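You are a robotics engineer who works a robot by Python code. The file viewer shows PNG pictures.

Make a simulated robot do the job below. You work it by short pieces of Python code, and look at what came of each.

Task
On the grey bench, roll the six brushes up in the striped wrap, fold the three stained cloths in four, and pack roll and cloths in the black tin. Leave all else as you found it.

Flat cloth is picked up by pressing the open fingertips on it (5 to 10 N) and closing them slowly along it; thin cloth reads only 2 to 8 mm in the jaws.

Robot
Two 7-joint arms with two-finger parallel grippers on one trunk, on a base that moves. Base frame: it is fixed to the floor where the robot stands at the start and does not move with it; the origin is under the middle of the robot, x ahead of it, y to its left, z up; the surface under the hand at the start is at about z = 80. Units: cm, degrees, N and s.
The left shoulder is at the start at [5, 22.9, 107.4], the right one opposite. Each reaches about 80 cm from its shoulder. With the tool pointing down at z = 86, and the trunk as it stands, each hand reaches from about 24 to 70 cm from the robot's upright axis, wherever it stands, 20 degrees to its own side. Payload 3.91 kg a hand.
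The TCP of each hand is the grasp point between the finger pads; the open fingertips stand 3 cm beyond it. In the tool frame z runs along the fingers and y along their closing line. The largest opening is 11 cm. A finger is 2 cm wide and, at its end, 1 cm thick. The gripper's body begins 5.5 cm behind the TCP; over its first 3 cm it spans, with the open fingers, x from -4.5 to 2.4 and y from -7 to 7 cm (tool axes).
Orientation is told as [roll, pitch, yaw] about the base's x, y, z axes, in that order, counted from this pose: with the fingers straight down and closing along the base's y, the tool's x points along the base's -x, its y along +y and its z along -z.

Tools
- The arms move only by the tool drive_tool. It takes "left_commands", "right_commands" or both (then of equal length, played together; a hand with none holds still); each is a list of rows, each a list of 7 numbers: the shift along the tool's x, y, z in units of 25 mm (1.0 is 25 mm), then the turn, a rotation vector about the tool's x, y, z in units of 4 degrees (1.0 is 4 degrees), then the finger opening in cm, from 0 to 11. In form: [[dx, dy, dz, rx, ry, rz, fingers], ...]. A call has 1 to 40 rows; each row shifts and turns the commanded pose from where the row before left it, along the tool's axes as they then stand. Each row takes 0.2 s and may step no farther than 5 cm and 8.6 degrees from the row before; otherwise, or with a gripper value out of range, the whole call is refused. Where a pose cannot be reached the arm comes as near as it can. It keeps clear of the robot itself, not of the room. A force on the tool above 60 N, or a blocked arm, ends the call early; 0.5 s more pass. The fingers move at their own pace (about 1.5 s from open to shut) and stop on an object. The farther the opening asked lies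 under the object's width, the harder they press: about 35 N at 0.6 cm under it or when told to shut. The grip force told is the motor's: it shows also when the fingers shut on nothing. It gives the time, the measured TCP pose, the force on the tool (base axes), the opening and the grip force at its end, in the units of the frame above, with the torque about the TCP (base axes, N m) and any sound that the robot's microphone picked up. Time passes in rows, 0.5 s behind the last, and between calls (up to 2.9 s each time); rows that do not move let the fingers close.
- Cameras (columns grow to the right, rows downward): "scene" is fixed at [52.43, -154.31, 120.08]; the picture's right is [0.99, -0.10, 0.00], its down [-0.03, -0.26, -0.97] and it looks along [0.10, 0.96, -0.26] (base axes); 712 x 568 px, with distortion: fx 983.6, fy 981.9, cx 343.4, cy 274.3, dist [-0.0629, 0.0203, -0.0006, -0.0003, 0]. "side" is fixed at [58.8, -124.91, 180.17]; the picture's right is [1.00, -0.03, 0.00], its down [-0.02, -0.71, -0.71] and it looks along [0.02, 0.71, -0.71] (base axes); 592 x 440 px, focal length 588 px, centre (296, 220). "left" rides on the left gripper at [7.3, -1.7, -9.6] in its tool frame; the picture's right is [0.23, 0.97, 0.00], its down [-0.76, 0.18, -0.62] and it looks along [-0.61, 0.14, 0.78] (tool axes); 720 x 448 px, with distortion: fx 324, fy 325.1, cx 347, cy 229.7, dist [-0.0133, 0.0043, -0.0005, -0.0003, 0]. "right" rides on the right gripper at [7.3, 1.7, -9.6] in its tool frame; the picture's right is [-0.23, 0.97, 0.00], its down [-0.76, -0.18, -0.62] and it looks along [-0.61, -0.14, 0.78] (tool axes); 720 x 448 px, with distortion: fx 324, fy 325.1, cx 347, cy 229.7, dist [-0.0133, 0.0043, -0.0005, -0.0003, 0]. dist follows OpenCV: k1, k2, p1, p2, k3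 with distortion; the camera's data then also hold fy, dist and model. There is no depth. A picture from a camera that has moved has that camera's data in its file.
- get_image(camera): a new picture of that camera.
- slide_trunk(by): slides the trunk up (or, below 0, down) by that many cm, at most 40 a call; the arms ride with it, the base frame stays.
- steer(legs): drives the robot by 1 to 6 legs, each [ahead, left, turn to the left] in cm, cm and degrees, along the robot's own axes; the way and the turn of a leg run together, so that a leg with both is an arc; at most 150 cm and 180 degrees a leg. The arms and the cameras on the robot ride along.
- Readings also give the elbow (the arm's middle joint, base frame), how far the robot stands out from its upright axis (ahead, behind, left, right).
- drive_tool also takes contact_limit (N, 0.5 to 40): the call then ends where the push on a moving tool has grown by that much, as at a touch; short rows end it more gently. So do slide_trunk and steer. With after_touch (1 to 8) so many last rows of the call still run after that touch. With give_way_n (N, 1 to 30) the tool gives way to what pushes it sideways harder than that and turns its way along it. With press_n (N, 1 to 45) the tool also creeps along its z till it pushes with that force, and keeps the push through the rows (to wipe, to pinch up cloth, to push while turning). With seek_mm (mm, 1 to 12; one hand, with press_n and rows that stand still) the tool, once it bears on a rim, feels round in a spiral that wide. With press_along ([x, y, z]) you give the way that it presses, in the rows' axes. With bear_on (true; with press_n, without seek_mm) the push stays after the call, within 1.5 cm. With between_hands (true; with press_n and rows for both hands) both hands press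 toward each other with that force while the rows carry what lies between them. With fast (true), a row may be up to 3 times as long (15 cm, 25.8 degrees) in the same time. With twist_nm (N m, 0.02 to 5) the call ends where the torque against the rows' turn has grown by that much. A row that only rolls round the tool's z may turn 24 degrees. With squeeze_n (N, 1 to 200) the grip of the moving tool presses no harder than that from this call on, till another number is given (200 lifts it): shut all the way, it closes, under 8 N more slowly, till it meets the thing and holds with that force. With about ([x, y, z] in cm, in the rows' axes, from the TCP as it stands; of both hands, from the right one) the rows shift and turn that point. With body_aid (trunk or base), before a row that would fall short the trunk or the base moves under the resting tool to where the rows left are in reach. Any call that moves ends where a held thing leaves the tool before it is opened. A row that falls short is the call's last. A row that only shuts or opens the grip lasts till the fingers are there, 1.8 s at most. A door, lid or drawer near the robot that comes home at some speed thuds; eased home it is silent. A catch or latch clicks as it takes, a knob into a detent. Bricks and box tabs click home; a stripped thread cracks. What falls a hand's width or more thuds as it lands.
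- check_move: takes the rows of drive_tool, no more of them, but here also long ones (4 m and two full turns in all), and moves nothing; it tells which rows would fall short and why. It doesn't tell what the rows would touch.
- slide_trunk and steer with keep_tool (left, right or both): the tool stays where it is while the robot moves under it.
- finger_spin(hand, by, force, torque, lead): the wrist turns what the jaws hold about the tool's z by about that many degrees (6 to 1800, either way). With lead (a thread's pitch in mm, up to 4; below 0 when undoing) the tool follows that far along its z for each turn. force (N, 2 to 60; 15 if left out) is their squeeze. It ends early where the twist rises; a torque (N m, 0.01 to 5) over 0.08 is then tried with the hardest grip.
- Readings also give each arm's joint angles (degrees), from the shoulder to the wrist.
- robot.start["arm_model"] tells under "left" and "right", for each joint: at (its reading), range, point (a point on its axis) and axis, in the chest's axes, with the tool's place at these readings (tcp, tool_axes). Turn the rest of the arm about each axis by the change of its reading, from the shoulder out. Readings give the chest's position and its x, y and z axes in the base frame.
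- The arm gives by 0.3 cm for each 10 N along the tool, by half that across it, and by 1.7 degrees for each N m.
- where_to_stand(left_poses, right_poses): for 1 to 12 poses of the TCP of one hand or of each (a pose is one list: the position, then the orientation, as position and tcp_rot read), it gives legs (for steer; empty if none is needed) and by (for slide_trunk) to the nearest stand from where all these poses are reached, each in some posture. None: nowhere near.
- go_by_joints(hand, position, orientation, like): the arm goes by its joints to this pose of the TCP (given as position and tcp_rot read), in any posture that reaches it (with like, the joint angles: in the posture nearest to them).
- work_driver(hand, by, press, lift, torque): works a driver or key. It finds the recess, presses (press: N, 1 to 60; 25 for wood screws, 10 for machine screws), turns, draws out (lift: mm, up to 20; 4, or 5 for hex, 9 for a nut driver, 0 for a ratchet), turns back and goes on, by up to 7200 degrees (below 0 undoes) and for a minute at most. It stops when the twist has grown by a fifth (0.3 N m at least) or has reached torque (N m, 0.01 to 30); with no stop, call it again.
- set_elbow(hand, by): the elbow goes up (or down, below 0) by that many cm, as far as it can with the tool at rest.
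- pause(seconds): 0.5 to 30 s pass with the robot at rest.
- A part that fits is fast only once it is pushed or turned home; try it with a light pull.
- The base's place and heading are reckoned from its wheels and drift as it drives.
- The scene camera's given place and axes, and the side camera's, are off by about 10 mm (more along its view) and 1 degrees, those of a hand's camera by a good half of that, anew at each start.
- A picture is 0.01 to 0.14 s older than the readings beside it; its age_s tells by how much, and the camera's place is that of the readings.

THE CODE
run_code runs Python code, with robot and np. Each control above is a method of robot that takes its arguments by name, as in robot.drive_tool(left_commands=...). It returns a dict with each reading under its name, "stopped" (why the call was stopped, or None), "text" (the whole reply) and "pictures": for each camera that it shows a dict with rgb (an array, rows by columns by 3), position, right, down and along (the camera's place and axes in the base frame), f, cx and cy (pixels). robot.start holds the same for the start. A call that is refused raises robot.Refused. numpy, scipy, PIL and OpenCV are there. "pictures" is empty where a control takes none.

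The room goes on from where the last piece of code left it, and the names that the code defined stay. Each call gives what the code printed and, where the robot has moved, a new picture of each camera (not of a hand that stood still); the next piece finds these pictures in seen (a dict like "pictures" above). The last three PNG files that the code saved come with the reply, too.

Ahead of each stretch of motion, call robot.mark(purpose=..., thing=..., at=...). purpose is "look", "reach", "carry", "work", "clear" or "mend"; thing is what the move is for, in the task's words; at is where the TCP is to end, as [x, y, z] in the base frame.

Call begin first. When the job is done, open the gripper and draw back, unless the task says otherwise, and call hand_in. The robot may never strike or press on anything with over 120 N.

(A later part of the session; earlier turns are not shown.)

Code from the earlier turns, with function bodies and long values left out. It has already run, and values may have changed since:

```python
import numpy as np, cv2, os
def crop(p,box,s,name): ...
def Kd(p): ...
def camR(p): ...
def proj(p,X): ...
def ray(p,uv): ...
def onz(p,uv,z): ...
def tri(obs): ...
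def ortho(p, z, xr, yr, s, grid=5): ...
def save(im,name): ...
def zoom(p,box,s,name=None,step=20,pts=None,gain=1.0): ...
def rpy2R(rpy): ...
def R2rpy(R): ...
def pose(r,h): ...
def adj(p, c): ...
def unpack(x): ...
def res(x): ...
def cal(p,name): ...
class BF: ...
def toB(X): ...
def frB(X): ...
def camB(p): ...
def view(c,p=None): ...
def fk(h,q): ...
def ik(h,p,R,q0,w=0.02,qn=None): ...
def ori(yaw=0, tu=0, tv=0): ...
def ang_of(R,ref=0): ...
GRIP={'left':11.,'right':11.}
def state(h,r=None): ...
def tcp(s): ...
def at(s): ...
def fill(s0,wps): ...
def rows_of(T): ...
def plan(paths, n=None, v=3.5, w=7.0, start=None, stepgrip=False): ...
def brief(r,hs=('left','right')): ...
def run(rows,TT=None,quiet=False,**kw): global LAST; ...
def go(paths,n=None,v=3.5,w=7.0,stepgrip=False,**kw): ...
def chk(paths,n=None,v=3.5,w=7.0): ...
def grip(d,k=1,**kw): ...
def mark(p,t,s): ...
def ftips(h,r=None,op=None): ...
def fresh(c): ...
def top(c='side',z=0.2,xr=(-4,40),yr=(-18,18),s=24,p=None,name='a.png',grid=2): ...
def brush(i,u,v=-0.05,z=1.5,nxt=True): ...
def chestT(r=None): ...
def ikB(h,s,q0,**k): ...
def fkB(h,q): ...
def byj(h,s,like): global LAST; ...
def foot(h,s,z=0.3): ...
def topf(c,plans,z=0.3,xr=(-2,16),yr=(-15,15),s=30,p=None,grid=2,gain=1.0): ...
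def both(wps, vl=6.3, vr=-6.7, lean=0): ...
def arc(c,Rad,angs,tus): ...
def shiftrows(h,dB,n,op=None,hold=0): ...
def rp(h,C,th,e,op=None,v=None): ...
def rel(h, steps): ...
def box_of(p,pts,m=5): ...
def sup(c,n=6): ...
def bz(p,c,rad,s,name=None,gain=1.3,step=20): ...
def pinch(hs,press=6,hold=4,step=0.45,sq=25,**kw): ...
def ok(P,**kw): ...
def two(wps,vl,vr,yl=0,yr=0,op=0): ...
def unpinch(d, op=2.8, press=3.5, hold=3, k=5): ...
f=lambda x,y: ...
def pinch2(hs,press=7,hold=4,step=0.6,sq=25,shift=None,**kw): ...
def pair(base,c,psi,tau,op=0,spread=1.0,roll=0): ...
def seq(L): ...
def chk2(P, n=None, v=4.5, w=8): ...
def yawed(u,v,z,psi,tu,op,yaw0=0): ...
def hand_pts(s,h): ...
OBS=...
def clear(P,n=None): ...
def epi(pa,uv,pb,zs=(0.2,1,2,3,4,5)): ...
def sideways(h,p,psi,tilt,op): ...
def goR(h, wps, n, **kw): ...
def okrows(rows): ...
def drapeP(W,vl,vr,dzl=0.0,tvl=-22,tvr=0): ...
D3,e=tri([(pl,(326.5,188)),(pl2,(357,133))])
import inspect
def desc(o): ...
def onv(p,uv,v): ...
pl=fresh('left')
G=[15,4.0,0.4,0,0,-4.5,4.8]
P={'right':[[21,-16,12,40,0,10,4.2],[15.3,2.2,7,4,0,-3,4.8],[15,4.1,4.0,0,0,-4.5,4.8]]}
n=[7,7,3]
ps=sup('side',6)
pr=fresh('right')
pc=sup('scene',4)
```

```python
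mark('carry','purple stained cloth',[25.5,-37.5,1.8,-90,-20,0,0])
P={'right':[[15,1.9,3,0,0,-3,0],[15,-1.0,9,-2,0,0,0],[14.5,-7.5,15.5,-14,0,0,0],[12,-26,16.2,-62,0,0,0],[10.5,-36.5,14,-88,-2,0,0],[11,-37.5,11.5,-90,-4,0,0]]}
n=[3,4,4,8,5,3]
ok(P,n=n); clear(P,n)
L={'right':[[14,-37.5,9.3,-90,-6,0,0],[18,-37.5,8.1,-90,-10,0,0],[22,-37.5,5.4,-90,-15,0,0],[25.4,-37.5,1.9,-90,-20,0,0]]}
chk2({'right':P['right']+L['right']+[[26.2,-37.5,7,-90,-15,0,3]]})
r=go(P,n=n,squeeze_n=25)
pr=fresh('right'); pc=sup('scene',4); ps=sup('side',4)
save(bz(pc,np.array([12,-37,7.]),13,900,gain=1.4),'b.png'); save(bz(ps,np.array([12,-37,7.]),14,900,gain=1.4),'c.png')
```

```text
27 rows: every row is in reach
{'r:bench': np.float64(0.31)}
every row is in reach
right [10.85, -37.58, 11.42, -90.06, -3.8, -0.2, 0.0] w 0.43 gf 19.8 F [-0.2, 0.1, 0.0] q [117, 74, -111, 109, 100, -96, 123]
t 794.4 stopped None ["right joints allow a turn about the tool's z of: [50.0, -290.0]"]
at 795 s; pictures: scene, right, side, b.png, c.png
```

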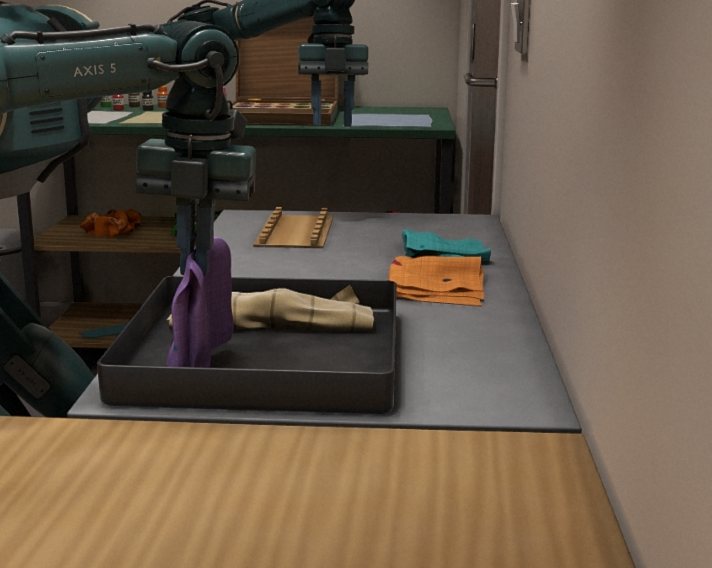

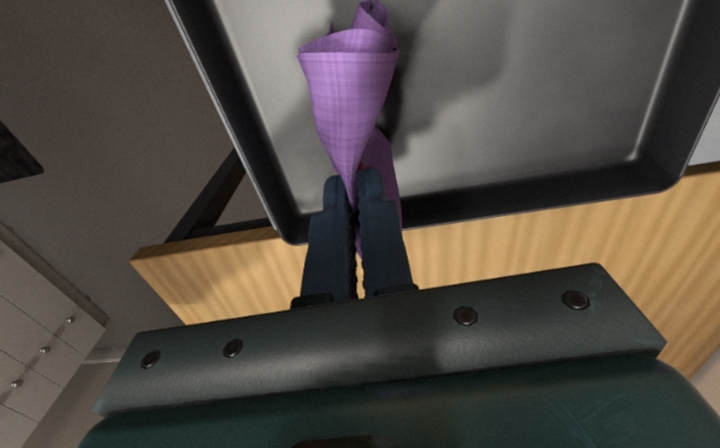

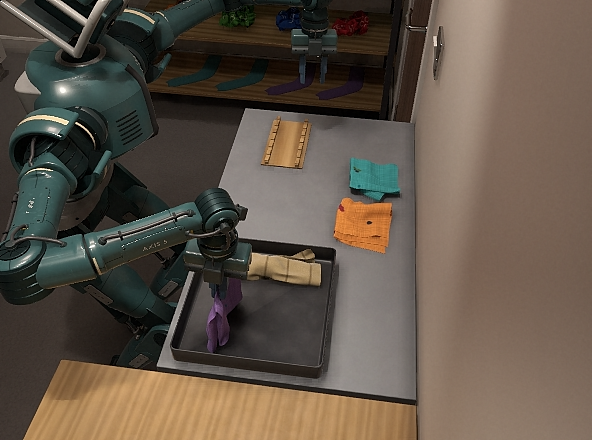

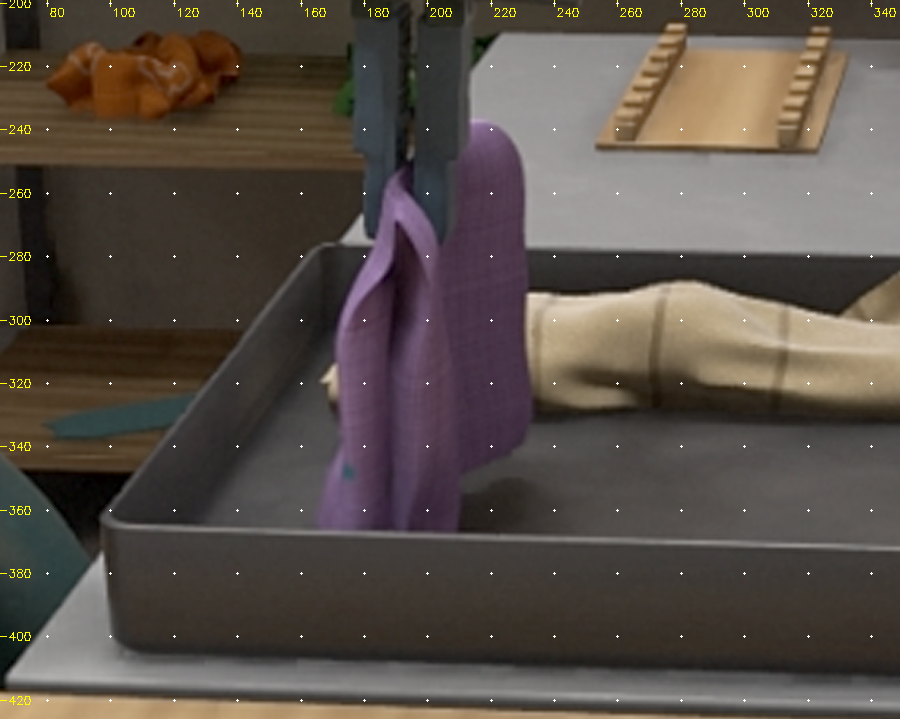

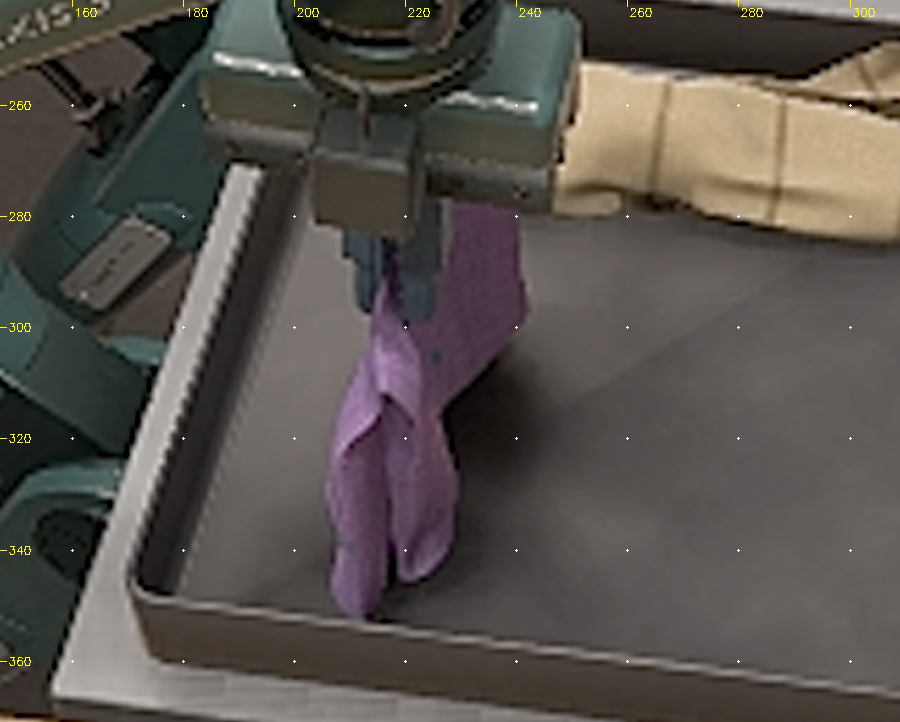

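```python
print(tri([(pc,(231,338)),(ps,(242,298))]))
for uv in((211,352),(222,345)):
    for v in(-42.5,-44): print(uv,np.round(onv(ps,uv,v),1))
save(topf('right',[],z=1.0,xr=(0,34),yr=(-50,-26),s=30,p=pr,gain=1.2),'a.png')
```

```text
(array([ 13.1941032 , -30.88302515,   1.89567936]), [array([-0., -0.]), array([ 0., -0.])])
(211, 352) [  9.1 -42.5  -1.3]
(211, 352) [  9.8 -44.    1.2]
(222, 345) [ 11.6 -42.5   1.8]
(222, 345) [ 12.2 -44.    4.2]
at 795 s; pictures: a.png
```

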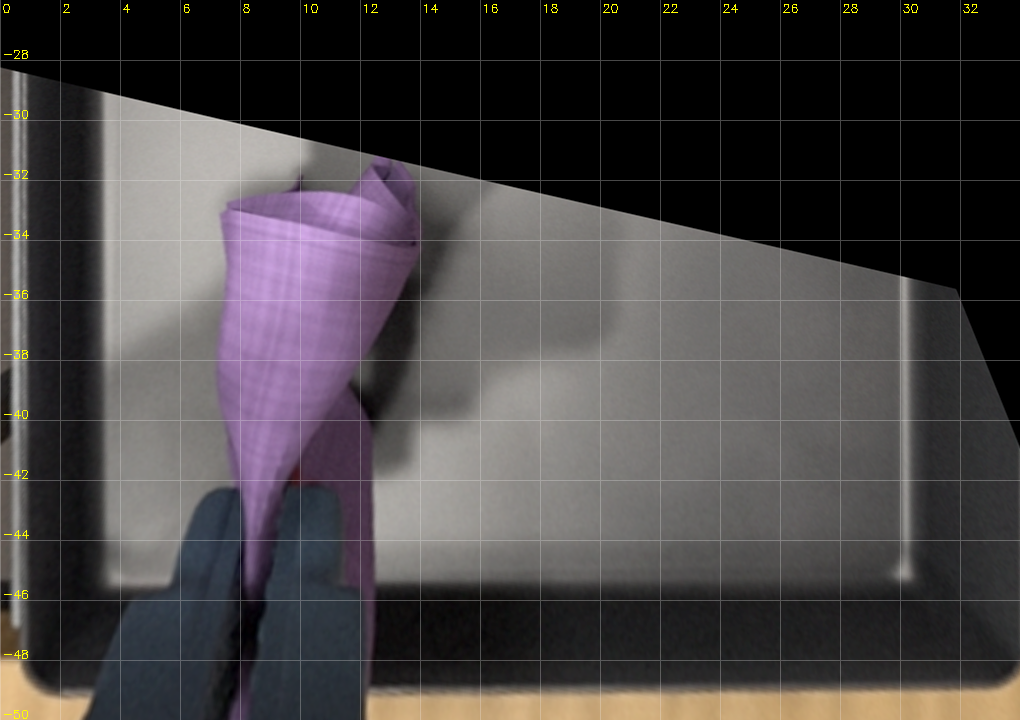

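```python
L={'right':[[13.2,-37.3,10.0,-90,-6,0,0],[18,-37.2,8.7,-90,-10,0,0],[22,-37.2,5.8,-90,-15,0,0],[25.3,-37.2,1.9,-90,-20,0,0]]}
n=[3,5,5,6]
ok(L,n=n); clear(L,n)
r=go(L,n=n,squeeze_n=25)
pr=fresh('right'); pc=sup('scene',4); ps=sup('side',4)
save(bz(pc,np.array([22,-37,4.]),13,900,gain=1.4),'b.png'); save(bz(ps,np.array([22,-37,3.]),14,900,gain=1.4),'c.png')
```

```text
19 rows: every row is in reach
{'r:tinF': np.float64(2.7), 'r:bench': np.float64(1.56)}
right [25.24, -37.2, 1.86, -89.99, -20.0, -0.11, 0.0] w 0.43 gf 19.7 F [-0.8, 0.1, 0.3] q [93, 35, -112, 45, 109, -98, 97]
t 799.0 stopped None ["right joints allow a turn about the tool's z of: [80.0, -270.0]"]
at 799 s; pictures: scene, right, side, b.png, c.png
```

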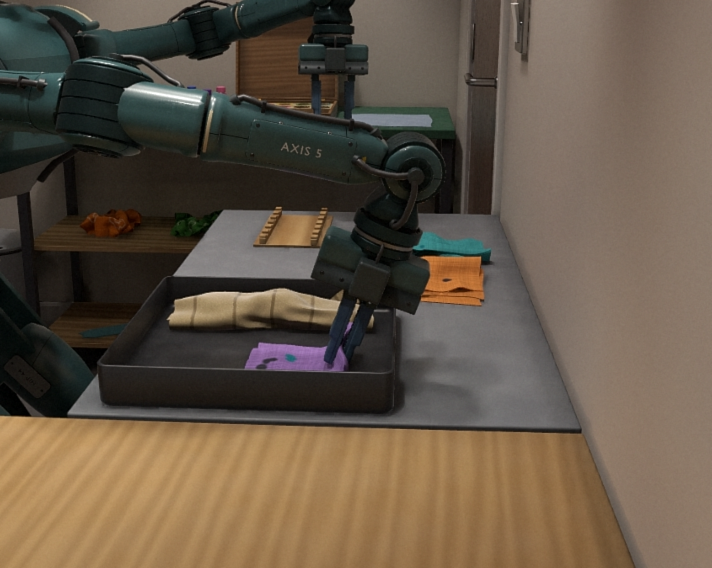

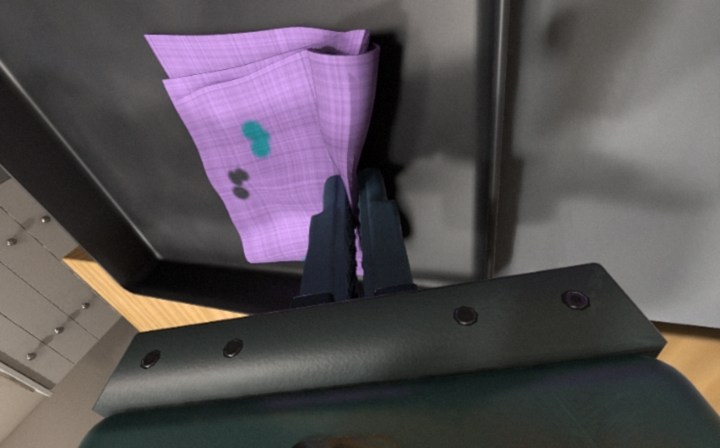

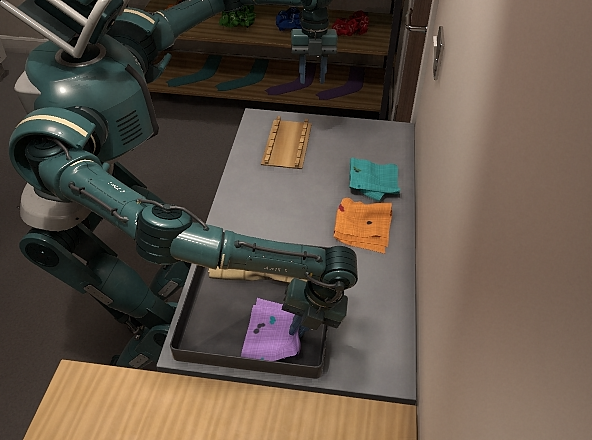

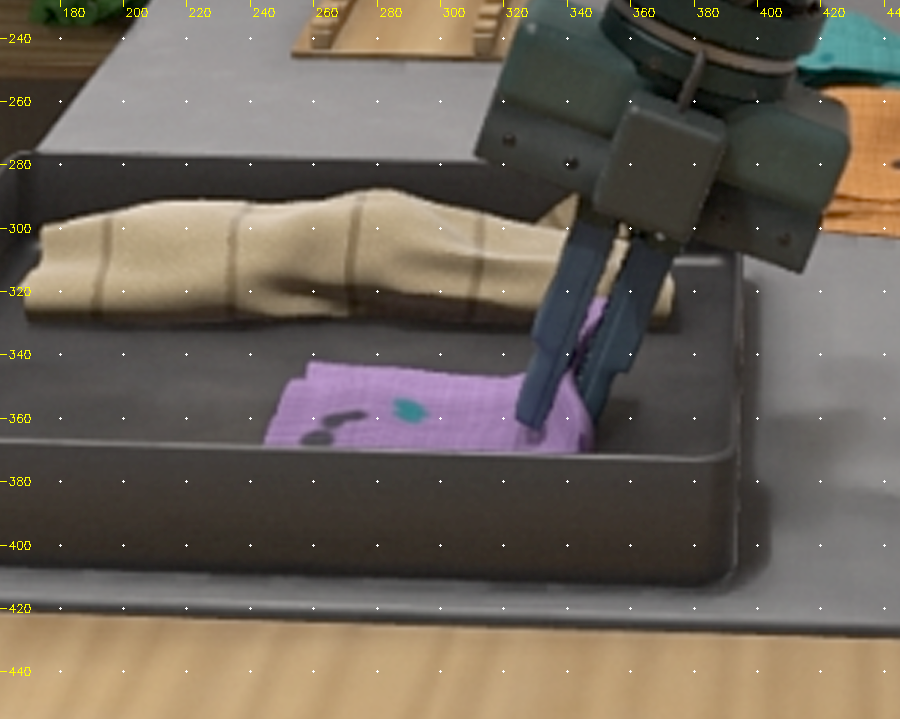

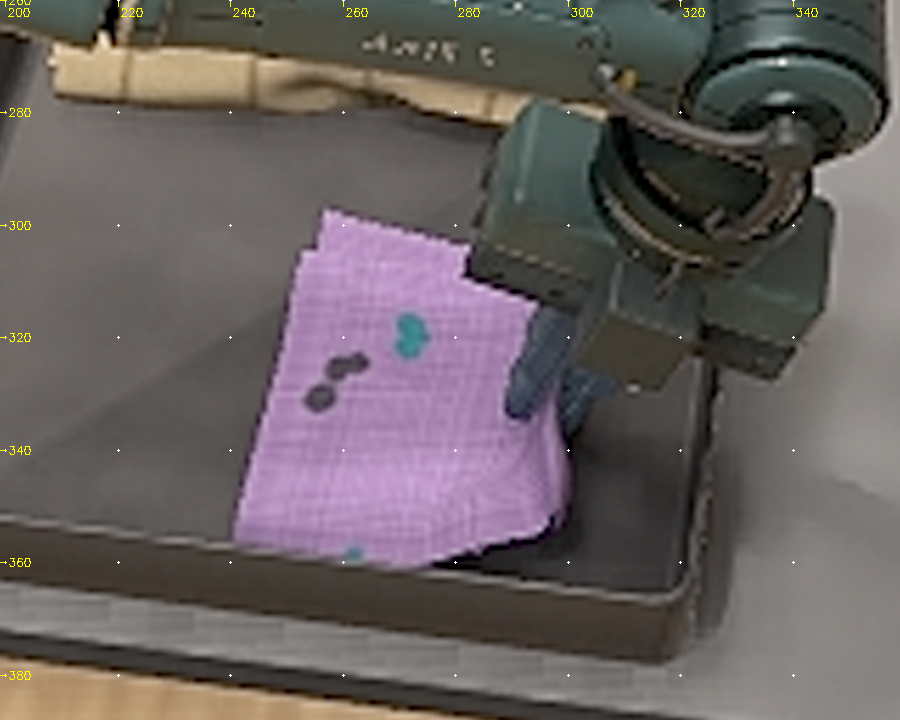

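```python
s=state('right'); ax=-tcp(s)[1][:,2]
G=[31.8,-3.6,0.4,-90,4.5,0,4.8]
H=[31.5,-3.6,4.2,-90,4.5,0,4.8]
A={'right':[list(s[:3]+ax*0.15)+[-90,-20,0,1.6],list(s[:3]+ax*0.5+np.array([0.2,0,0]))+[-90,-20,0,2.6],list(s[:3]+ax*3+np.array([0.4,0,0]))+[-90,-19,0,2.8],[27.8,-36,8,-90,-14,0,3.2]]}
Bp={'right':[[29.5,-22,9.5,-90,-3,0,4],[31.2,-6,6.8,-90,4,0,4.8],H]}
P={'right':A['right']+Bp['right']}; n=[2,2,3,3,5,6,3]
ok(P,n=n); clear(P,n); chk2({'right':P['right']+[G]})
chk2({'right':[[31,-3.6,16,-90,4,0,0],[24,-36,16,-90,0,0,0],[7.5,-37,8,-90,10,0,0],[7.5,-37,1.9,-90,20,0,0]]})
```

```text
24 rows: every row is in reach
{'r:tinF': np.float64(1.1), 'r:orange': np.float64(1.3), 'r:bench': np.float64(1.39)}
every row is in reach
every row is in reach
at 799 s; pictures: scene, side
```

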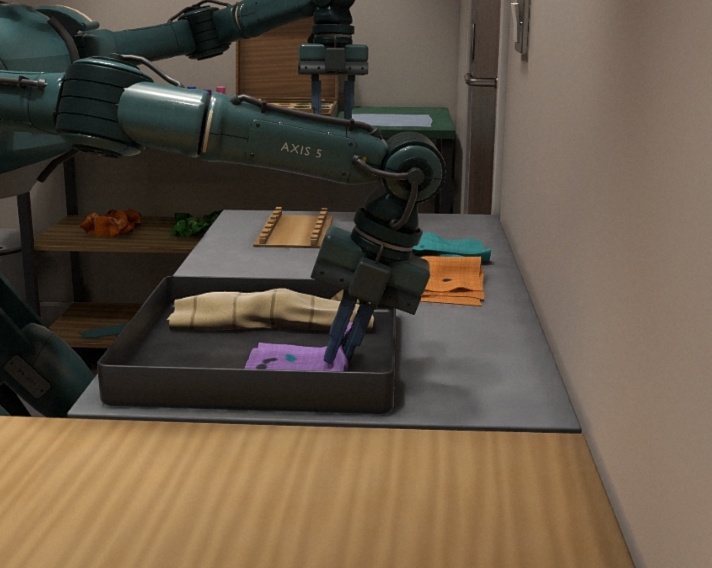

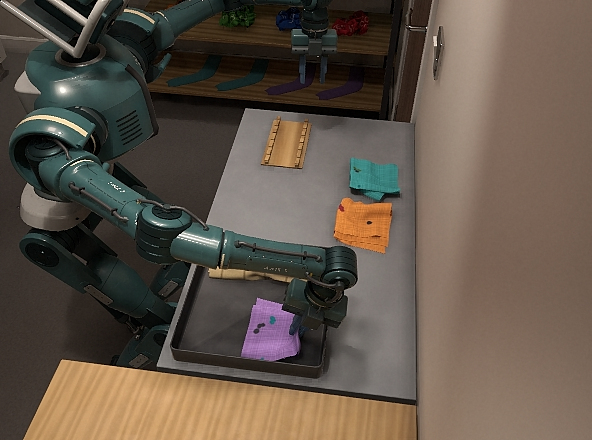

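```python
mark('clear','purple stained cloth',A['right'][-1])
GRIP['right']=0.45
r=go(A,n=[2,2,3,3],squeeze_n=25)
assert not r['stopped']
mark('reach','orange stained cloth',G)
r=go(Bp,n=[5,6,3])
pr=fresh('right'); pc=sup('scene',4); ps=sup('side',4)
save(topf('right',[G],z=1.0,xr=(24,46),yr=(-16,6),s=40,p=pr,gain=1.2),'a.png')
save(bz(pc,np.array([22,-37,4.]),13,900,gain=1.4),'b.png'); save(bz(ps,np.array([22,-37,3.]),14,900,gain=1.4),'c.png')
```

```text
right [27.83, -36.1, 7.99, -90.29, -14.4, -0.13, 3.2] w 3.16 gf 0.0 F [-0.5, 0.2, 0.1] q [100, 34, -112, 44, 110, -99, 99]
t 801.5 stopped None ["right joints allow a turn about the tool's z of: [70.0, -270.0]"]
right [31.47, -3.55, 4.28, -89.96, 4.4, 0.1, 4.8] w 4.67 gf 0.0 F [-0.0, 0.1, 0.2] q [98, 4, -110, 53, 105, -76, 136]
t 804.7 stopped None ["right joints allow a turn about the tool's z of: [40.0, -310.0]"]
at 805 s; pictures: scene, right, side, a.png, b.png, c.png
```

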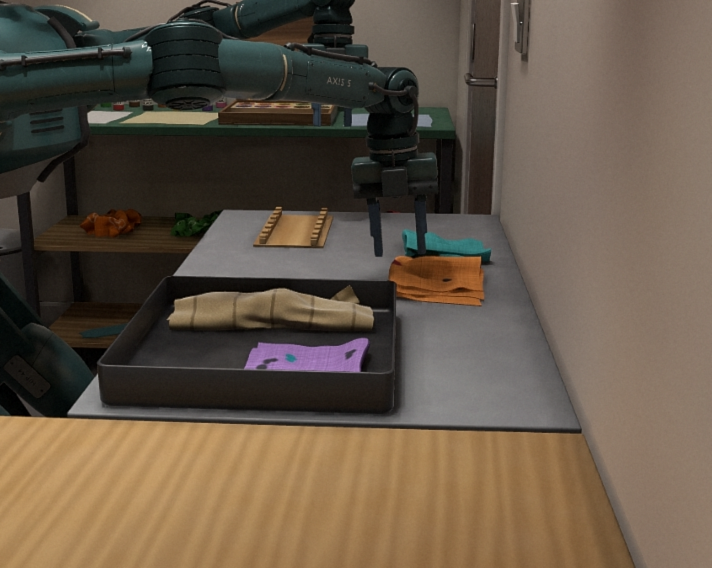

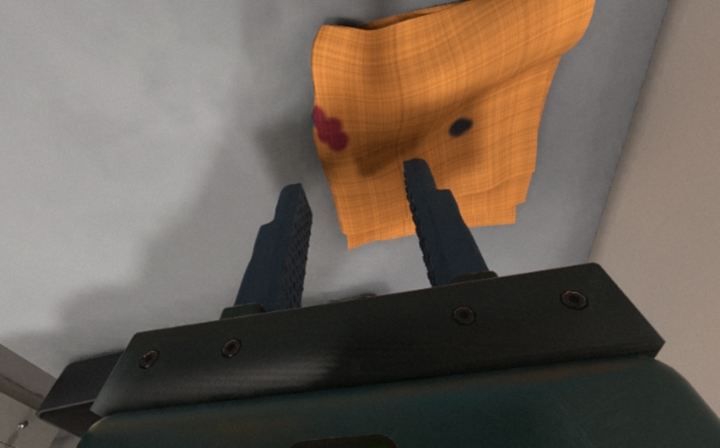

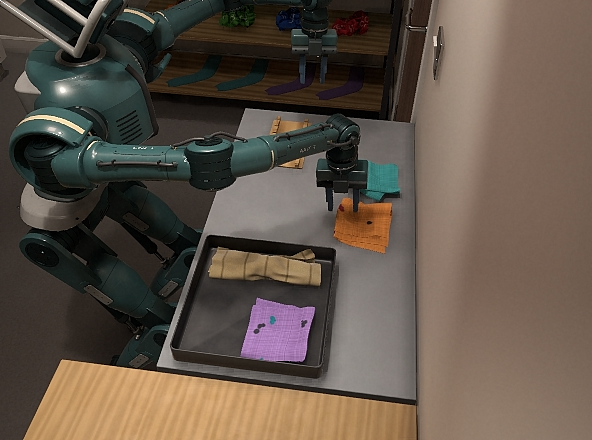

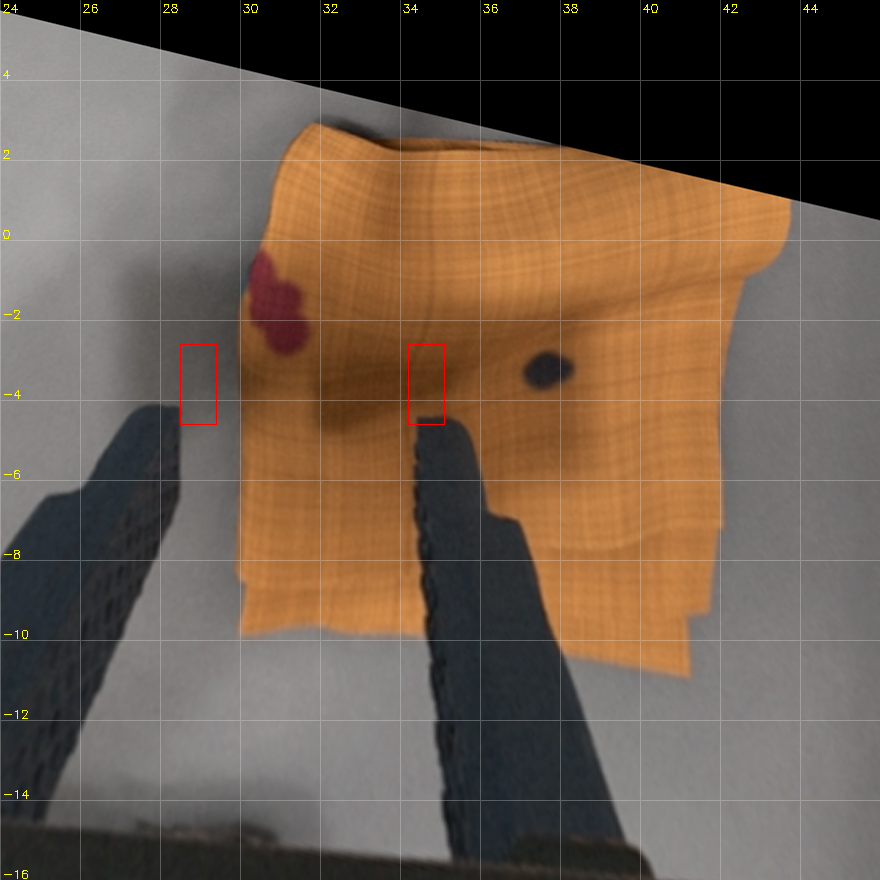

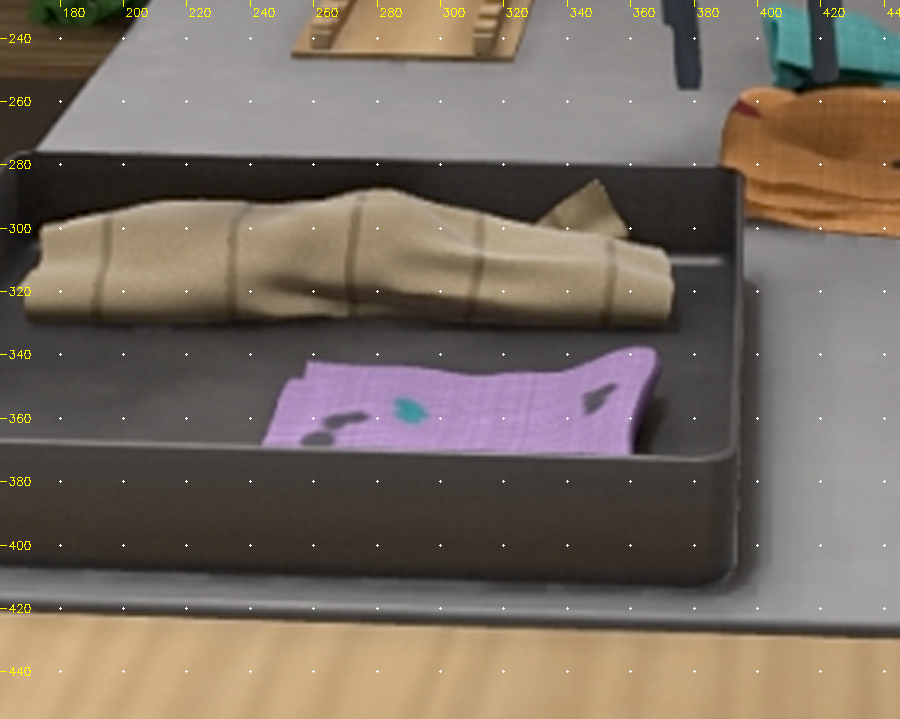

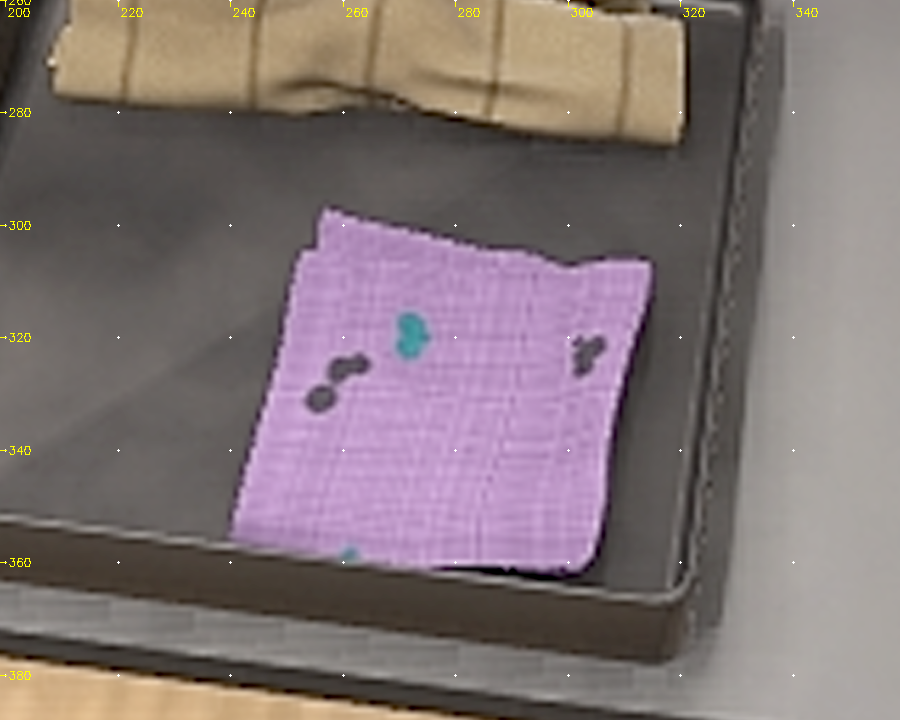

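```python
r=go({'right':[[31.45,-3.7,1.0,-90,4.5,0,4.8]]},n=[4],squeeze_n=25)
r=pinch2(['right'],press=7,hold=5,step=0.45,sq=25,shift={'right':(1,0,0.04)})
pr=fresh('right'); save(zoom(pr,(240,0,600,330),2.6,None,gain=1.4),'a.png')
pc=sup('scene',4); save(bz(pc,np.array([36,-4,2.]),11,900,gain=1.4),'b.png')
```

```text
right [31.45, -3.73, 0.93, -89.97, 4.9, 0.2, 4.8] w 4.67 gf 0.2 F [0.1, 0.1, 0.2] q [94, 5, -110, 53, 102, -73, 137]
t 805.9 stopped None ["right joints allow a turn about the tool's z of: [40.0, -310.0]"]
right [34.01, -3.69, 0.12, -90.06, 4.9, 0.1, 0.0] w 0.38 gf 21.5 F [-1.6, -0.3, 6.2] q [91, -1, -109, 39, 102, -75, 129]
t 809.6 stopped None ["right joints allow a turn about the tool's z of: [40.0, -300.0]"]
at 810 s; pictures: scene, right, side, a.png, b.png
```

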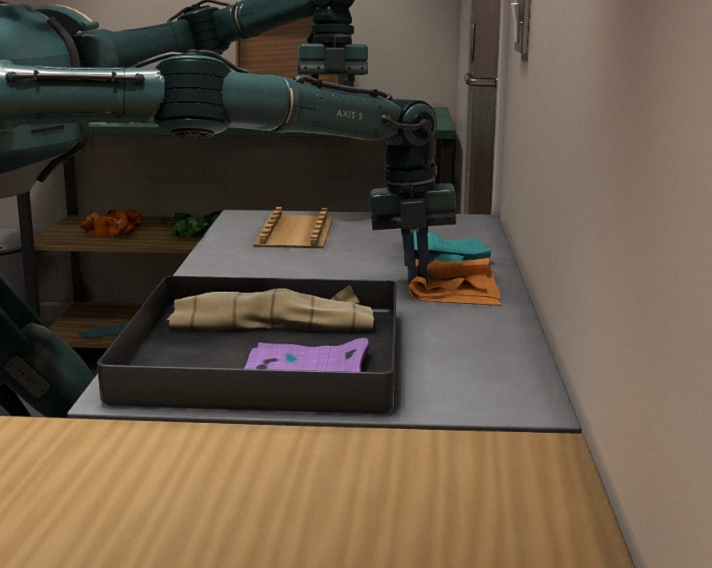

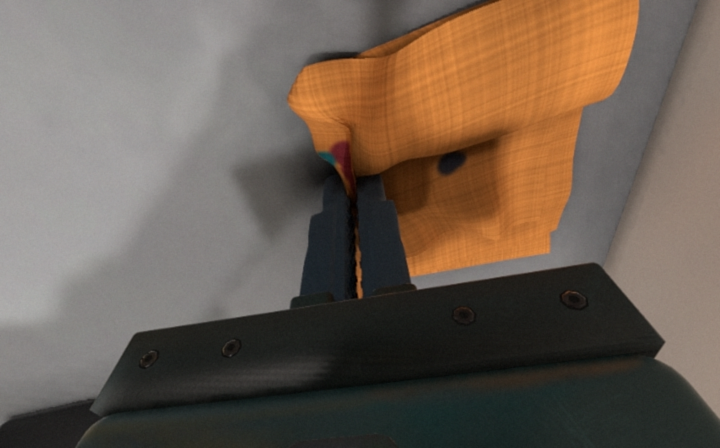

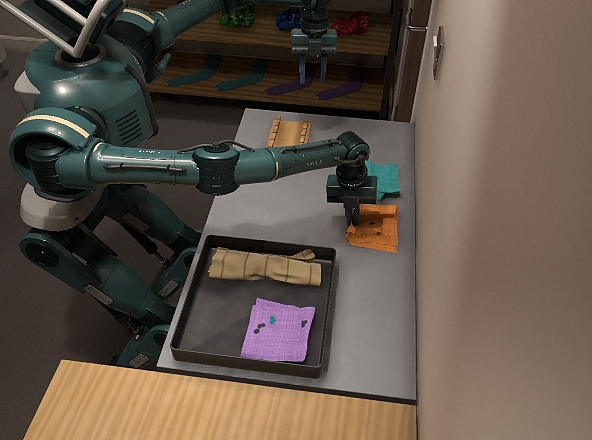

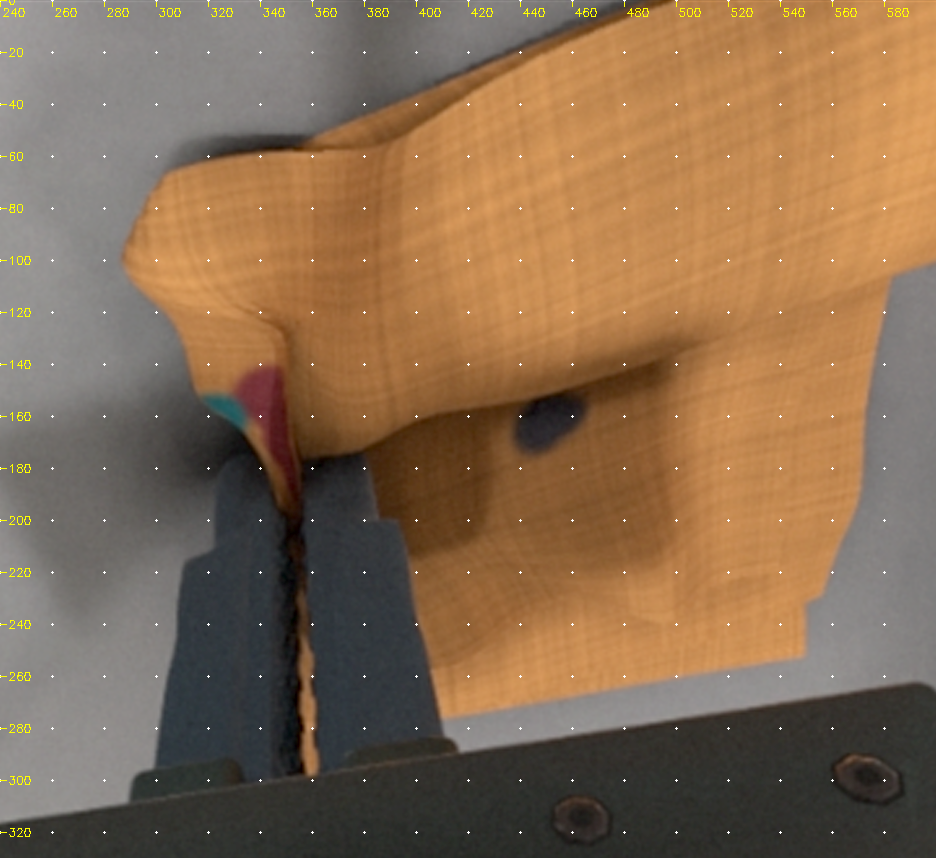

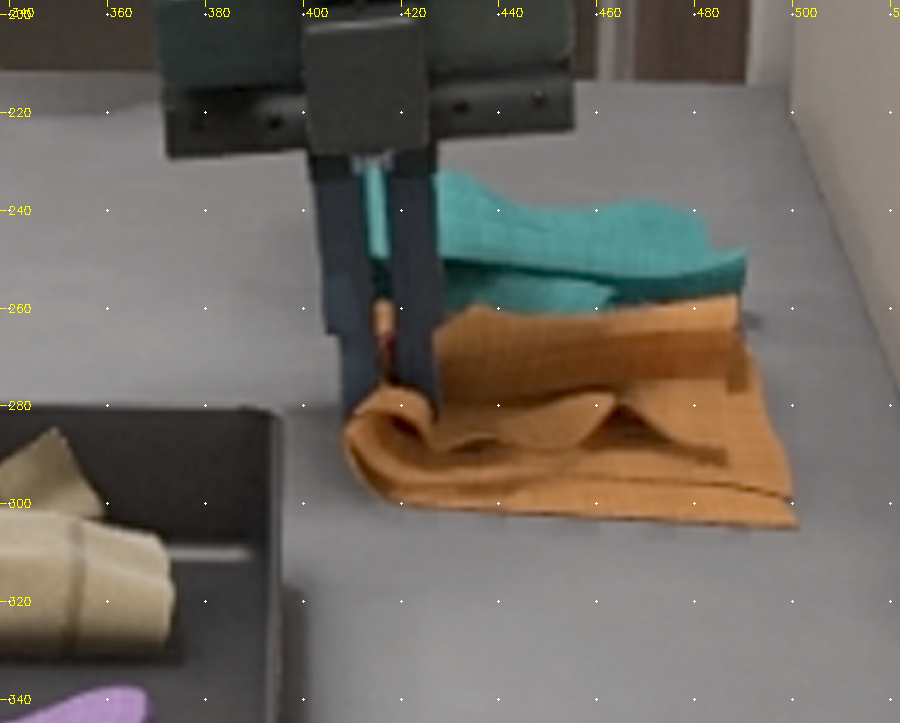

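```python
ps=sup('side',8)
a=topf('right',[state('right')],z=0.4,xr=(28,48),yr=(-16,6),s=28,p=pr,gain=1.2)
b=topf('side',[state('right')],z=0.4,xr=(28,48),yr=(-16,6),s=28,p=ps,gain=1.2)
save(np.hstack([a,b]),'a.png')
pl=fresh('left'); save(zoom(pl,(300,180,540,340),4,None,gain=1.5),'b.png')
pc=sup('scene',8); save(bz(pc,np.array([39,-6,1.]),7,1000,gain=1.4,step=10),'c.png')
```

```text
at 810 s; pictures: a.png, b.png, c.png
```

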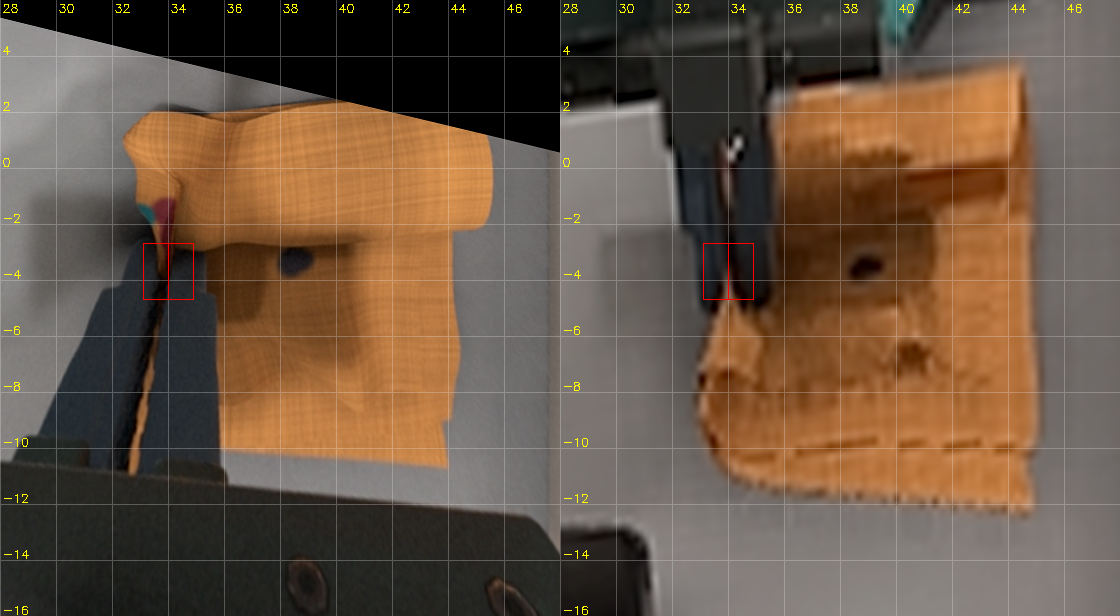

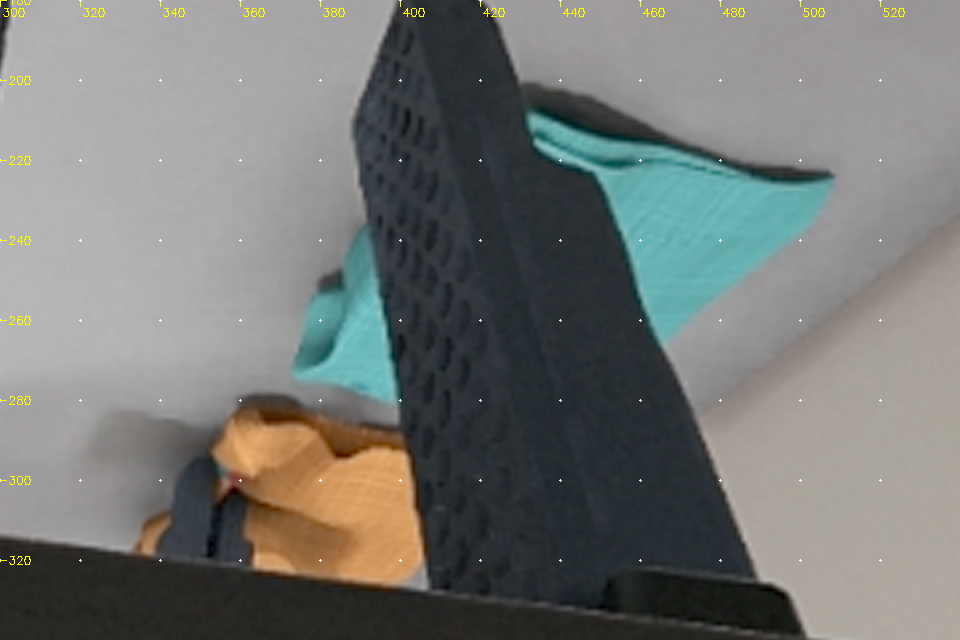

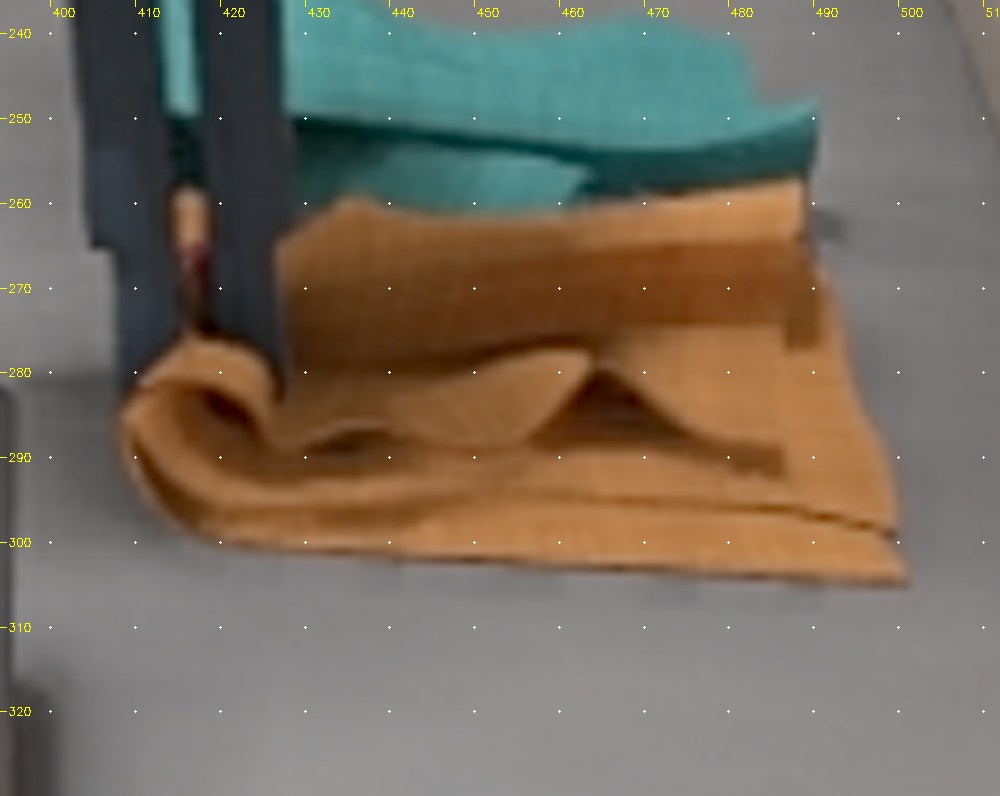

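```python
mark('carry','orange stained cloth',[7.6,-36,1.9,-90,15,0,0])
OBS.pop('orange')
P={'right':[[33.9,-3.75,3,-90,4.5,0,0],[33.6,-4.2,9.5,-90,5,0,0],[32.2,-9,16.8,-90,5,0,0],[28,-26,18,-90,3,0,0],[25.8,-35,16.2,-90,3,0,0],[25,-35.9,13.6,-90,3,0,0]]}
n=[3,4,5,7,5,3]
ok(P,n=n); clear(P,n)
r=go(P,n=n,squeeze_n=25)
pr=fresh('right'); pc=sup('scene',4); ps=sup('side',4)
save(bz(pc,np.array([24,-36,8.]),13,900,gain=1.4),'b.png'); save(bz(ps,np.array([24,-36,7.]),14,900,gain=1.4),'c.png')
```

```text
27 rows: every row is in reach
{'r:bench': np.float64(0.03)}
right [25.02, -35.96, 13.3, -89.85, 2.8, 0.01, 0.0] w 0.35 gf 20.9 F [0.1, 0.2, 0.0] q [110, 53, -108, 79, 101, -89, 114]
t 815.5 stopped None ["right joints allow a turn about the tool's z of: [60.0, -280.0]"]
at 816 s; pictures: scene, right, side, b.png, c.png
```

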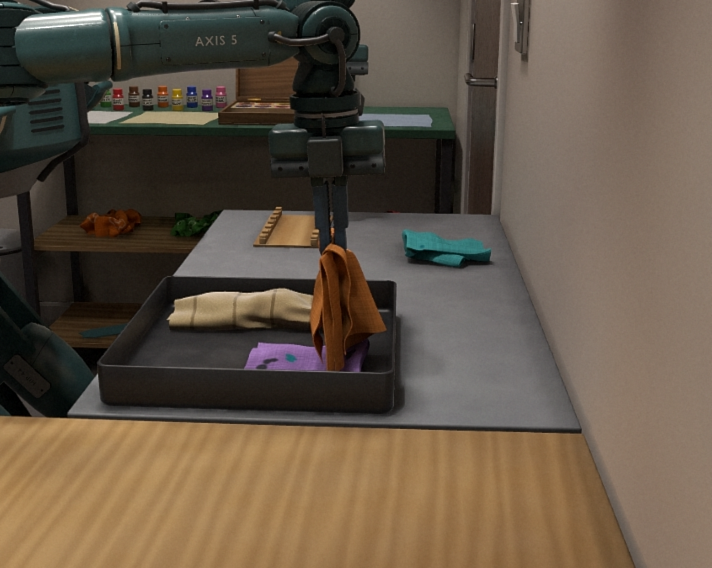

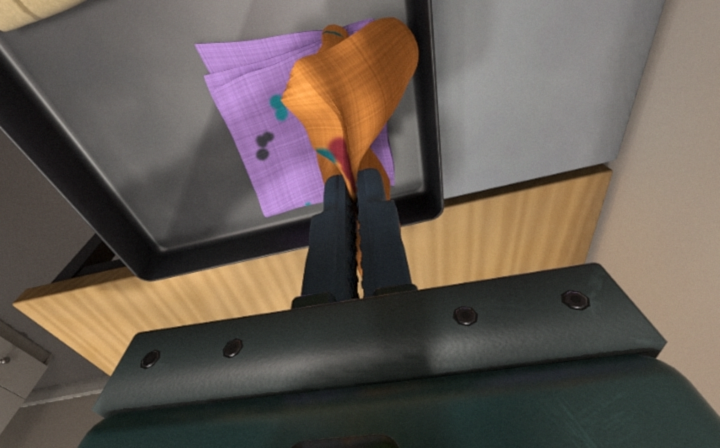

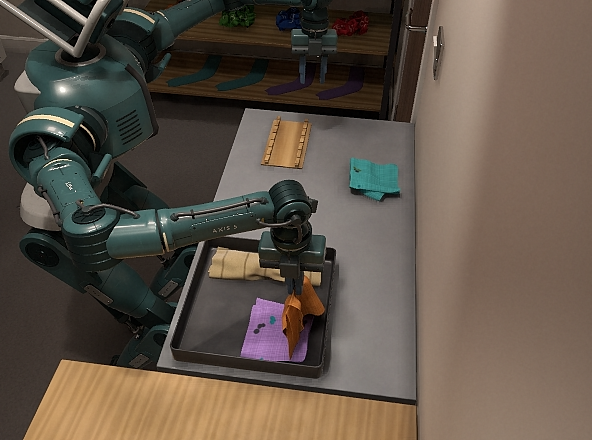

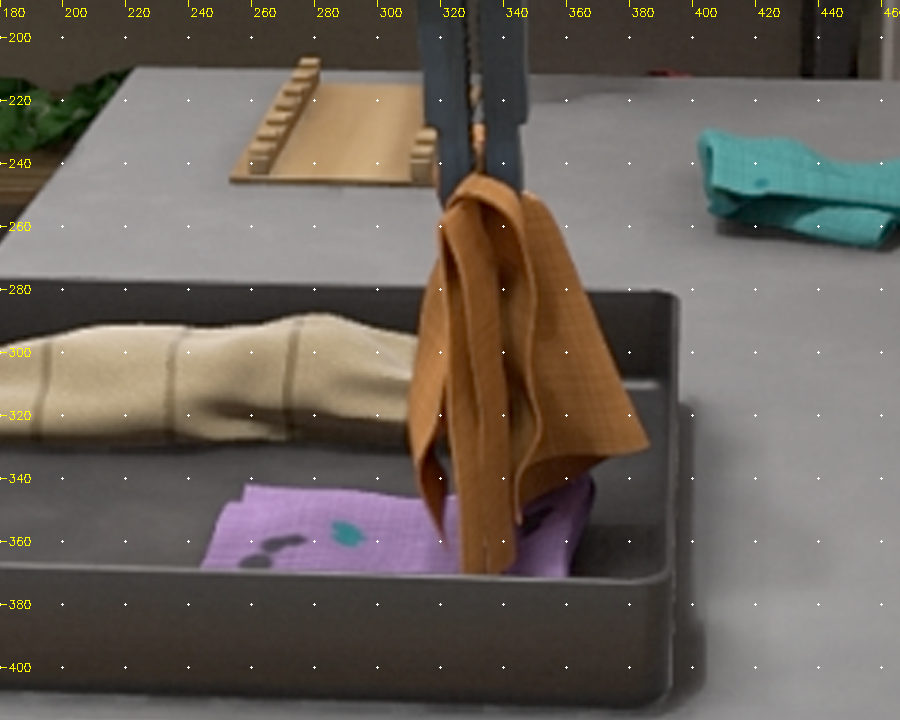

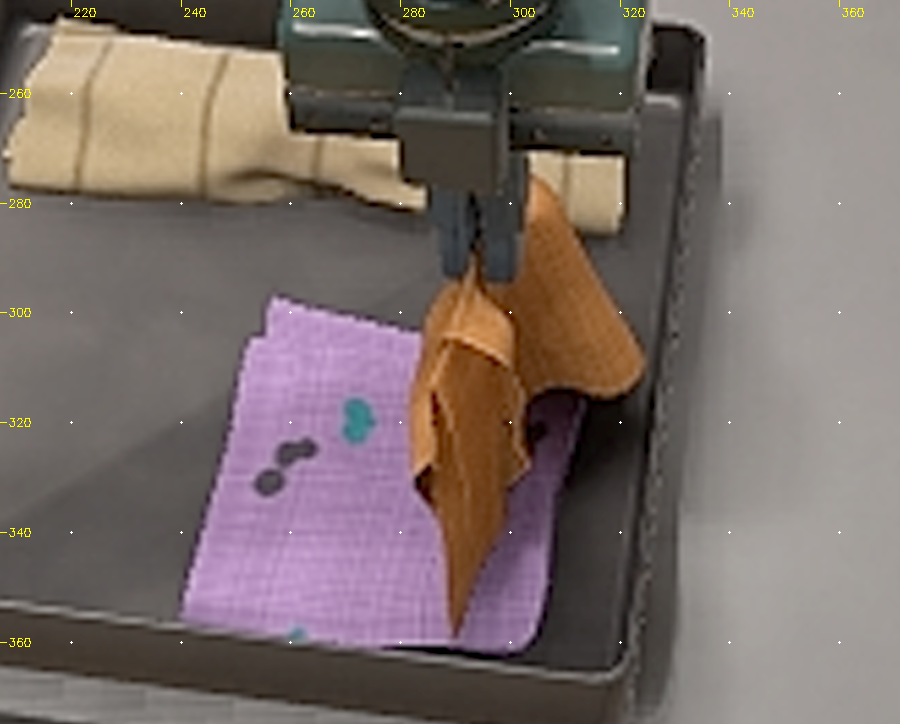

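```python
L={'right':[[22.3,-35.9,12.1,-90,4,0,0],[17,-35.9,10.5,-90,8,0,0],[12,-35.9,6.8,-90,12,0,0],[7.6,-35.9,1.9,-90,16,0,0]]}
n=[3,6,6,7]
ok(L,n=n); clear(L,n)
r=go(L,n=n,squeeze_n=25)
pr=fresh('right'); pc=sup('scene',4); ps=sup('side',4)
save(bz(pc,np.array([14,-37,4.]),14,900,gain=1.4),'b.png'); save(bz(ps,np.array([14,-37,3.]),15,900,gain=1.4),'c.png')
save(topf('right',[state('right')],z=1.0,xr=(0,30),yr=(-48,-26),s=32,p=pr,gain=1.2),'a.png')
```

```text
22 rows: every row is in reach
{'r:tinN': np.float64(2.1), 'r:bench': np.float64(1.62)}
right [7.64, -35.86, 1.89, -90.2, 15.7, 0.15, 0.0] w 0.35 gf 21.1 F [0.4, 0.1, 0.1] q [104, 92, -114, 132, 72, -71, 134]
t 820.5 stopped None ["right joints allow a turn about the tool's z of: [30.0, -300.0]"]
at 821 s; pictures: scene, right, side, b.png, c.png, a.png
```

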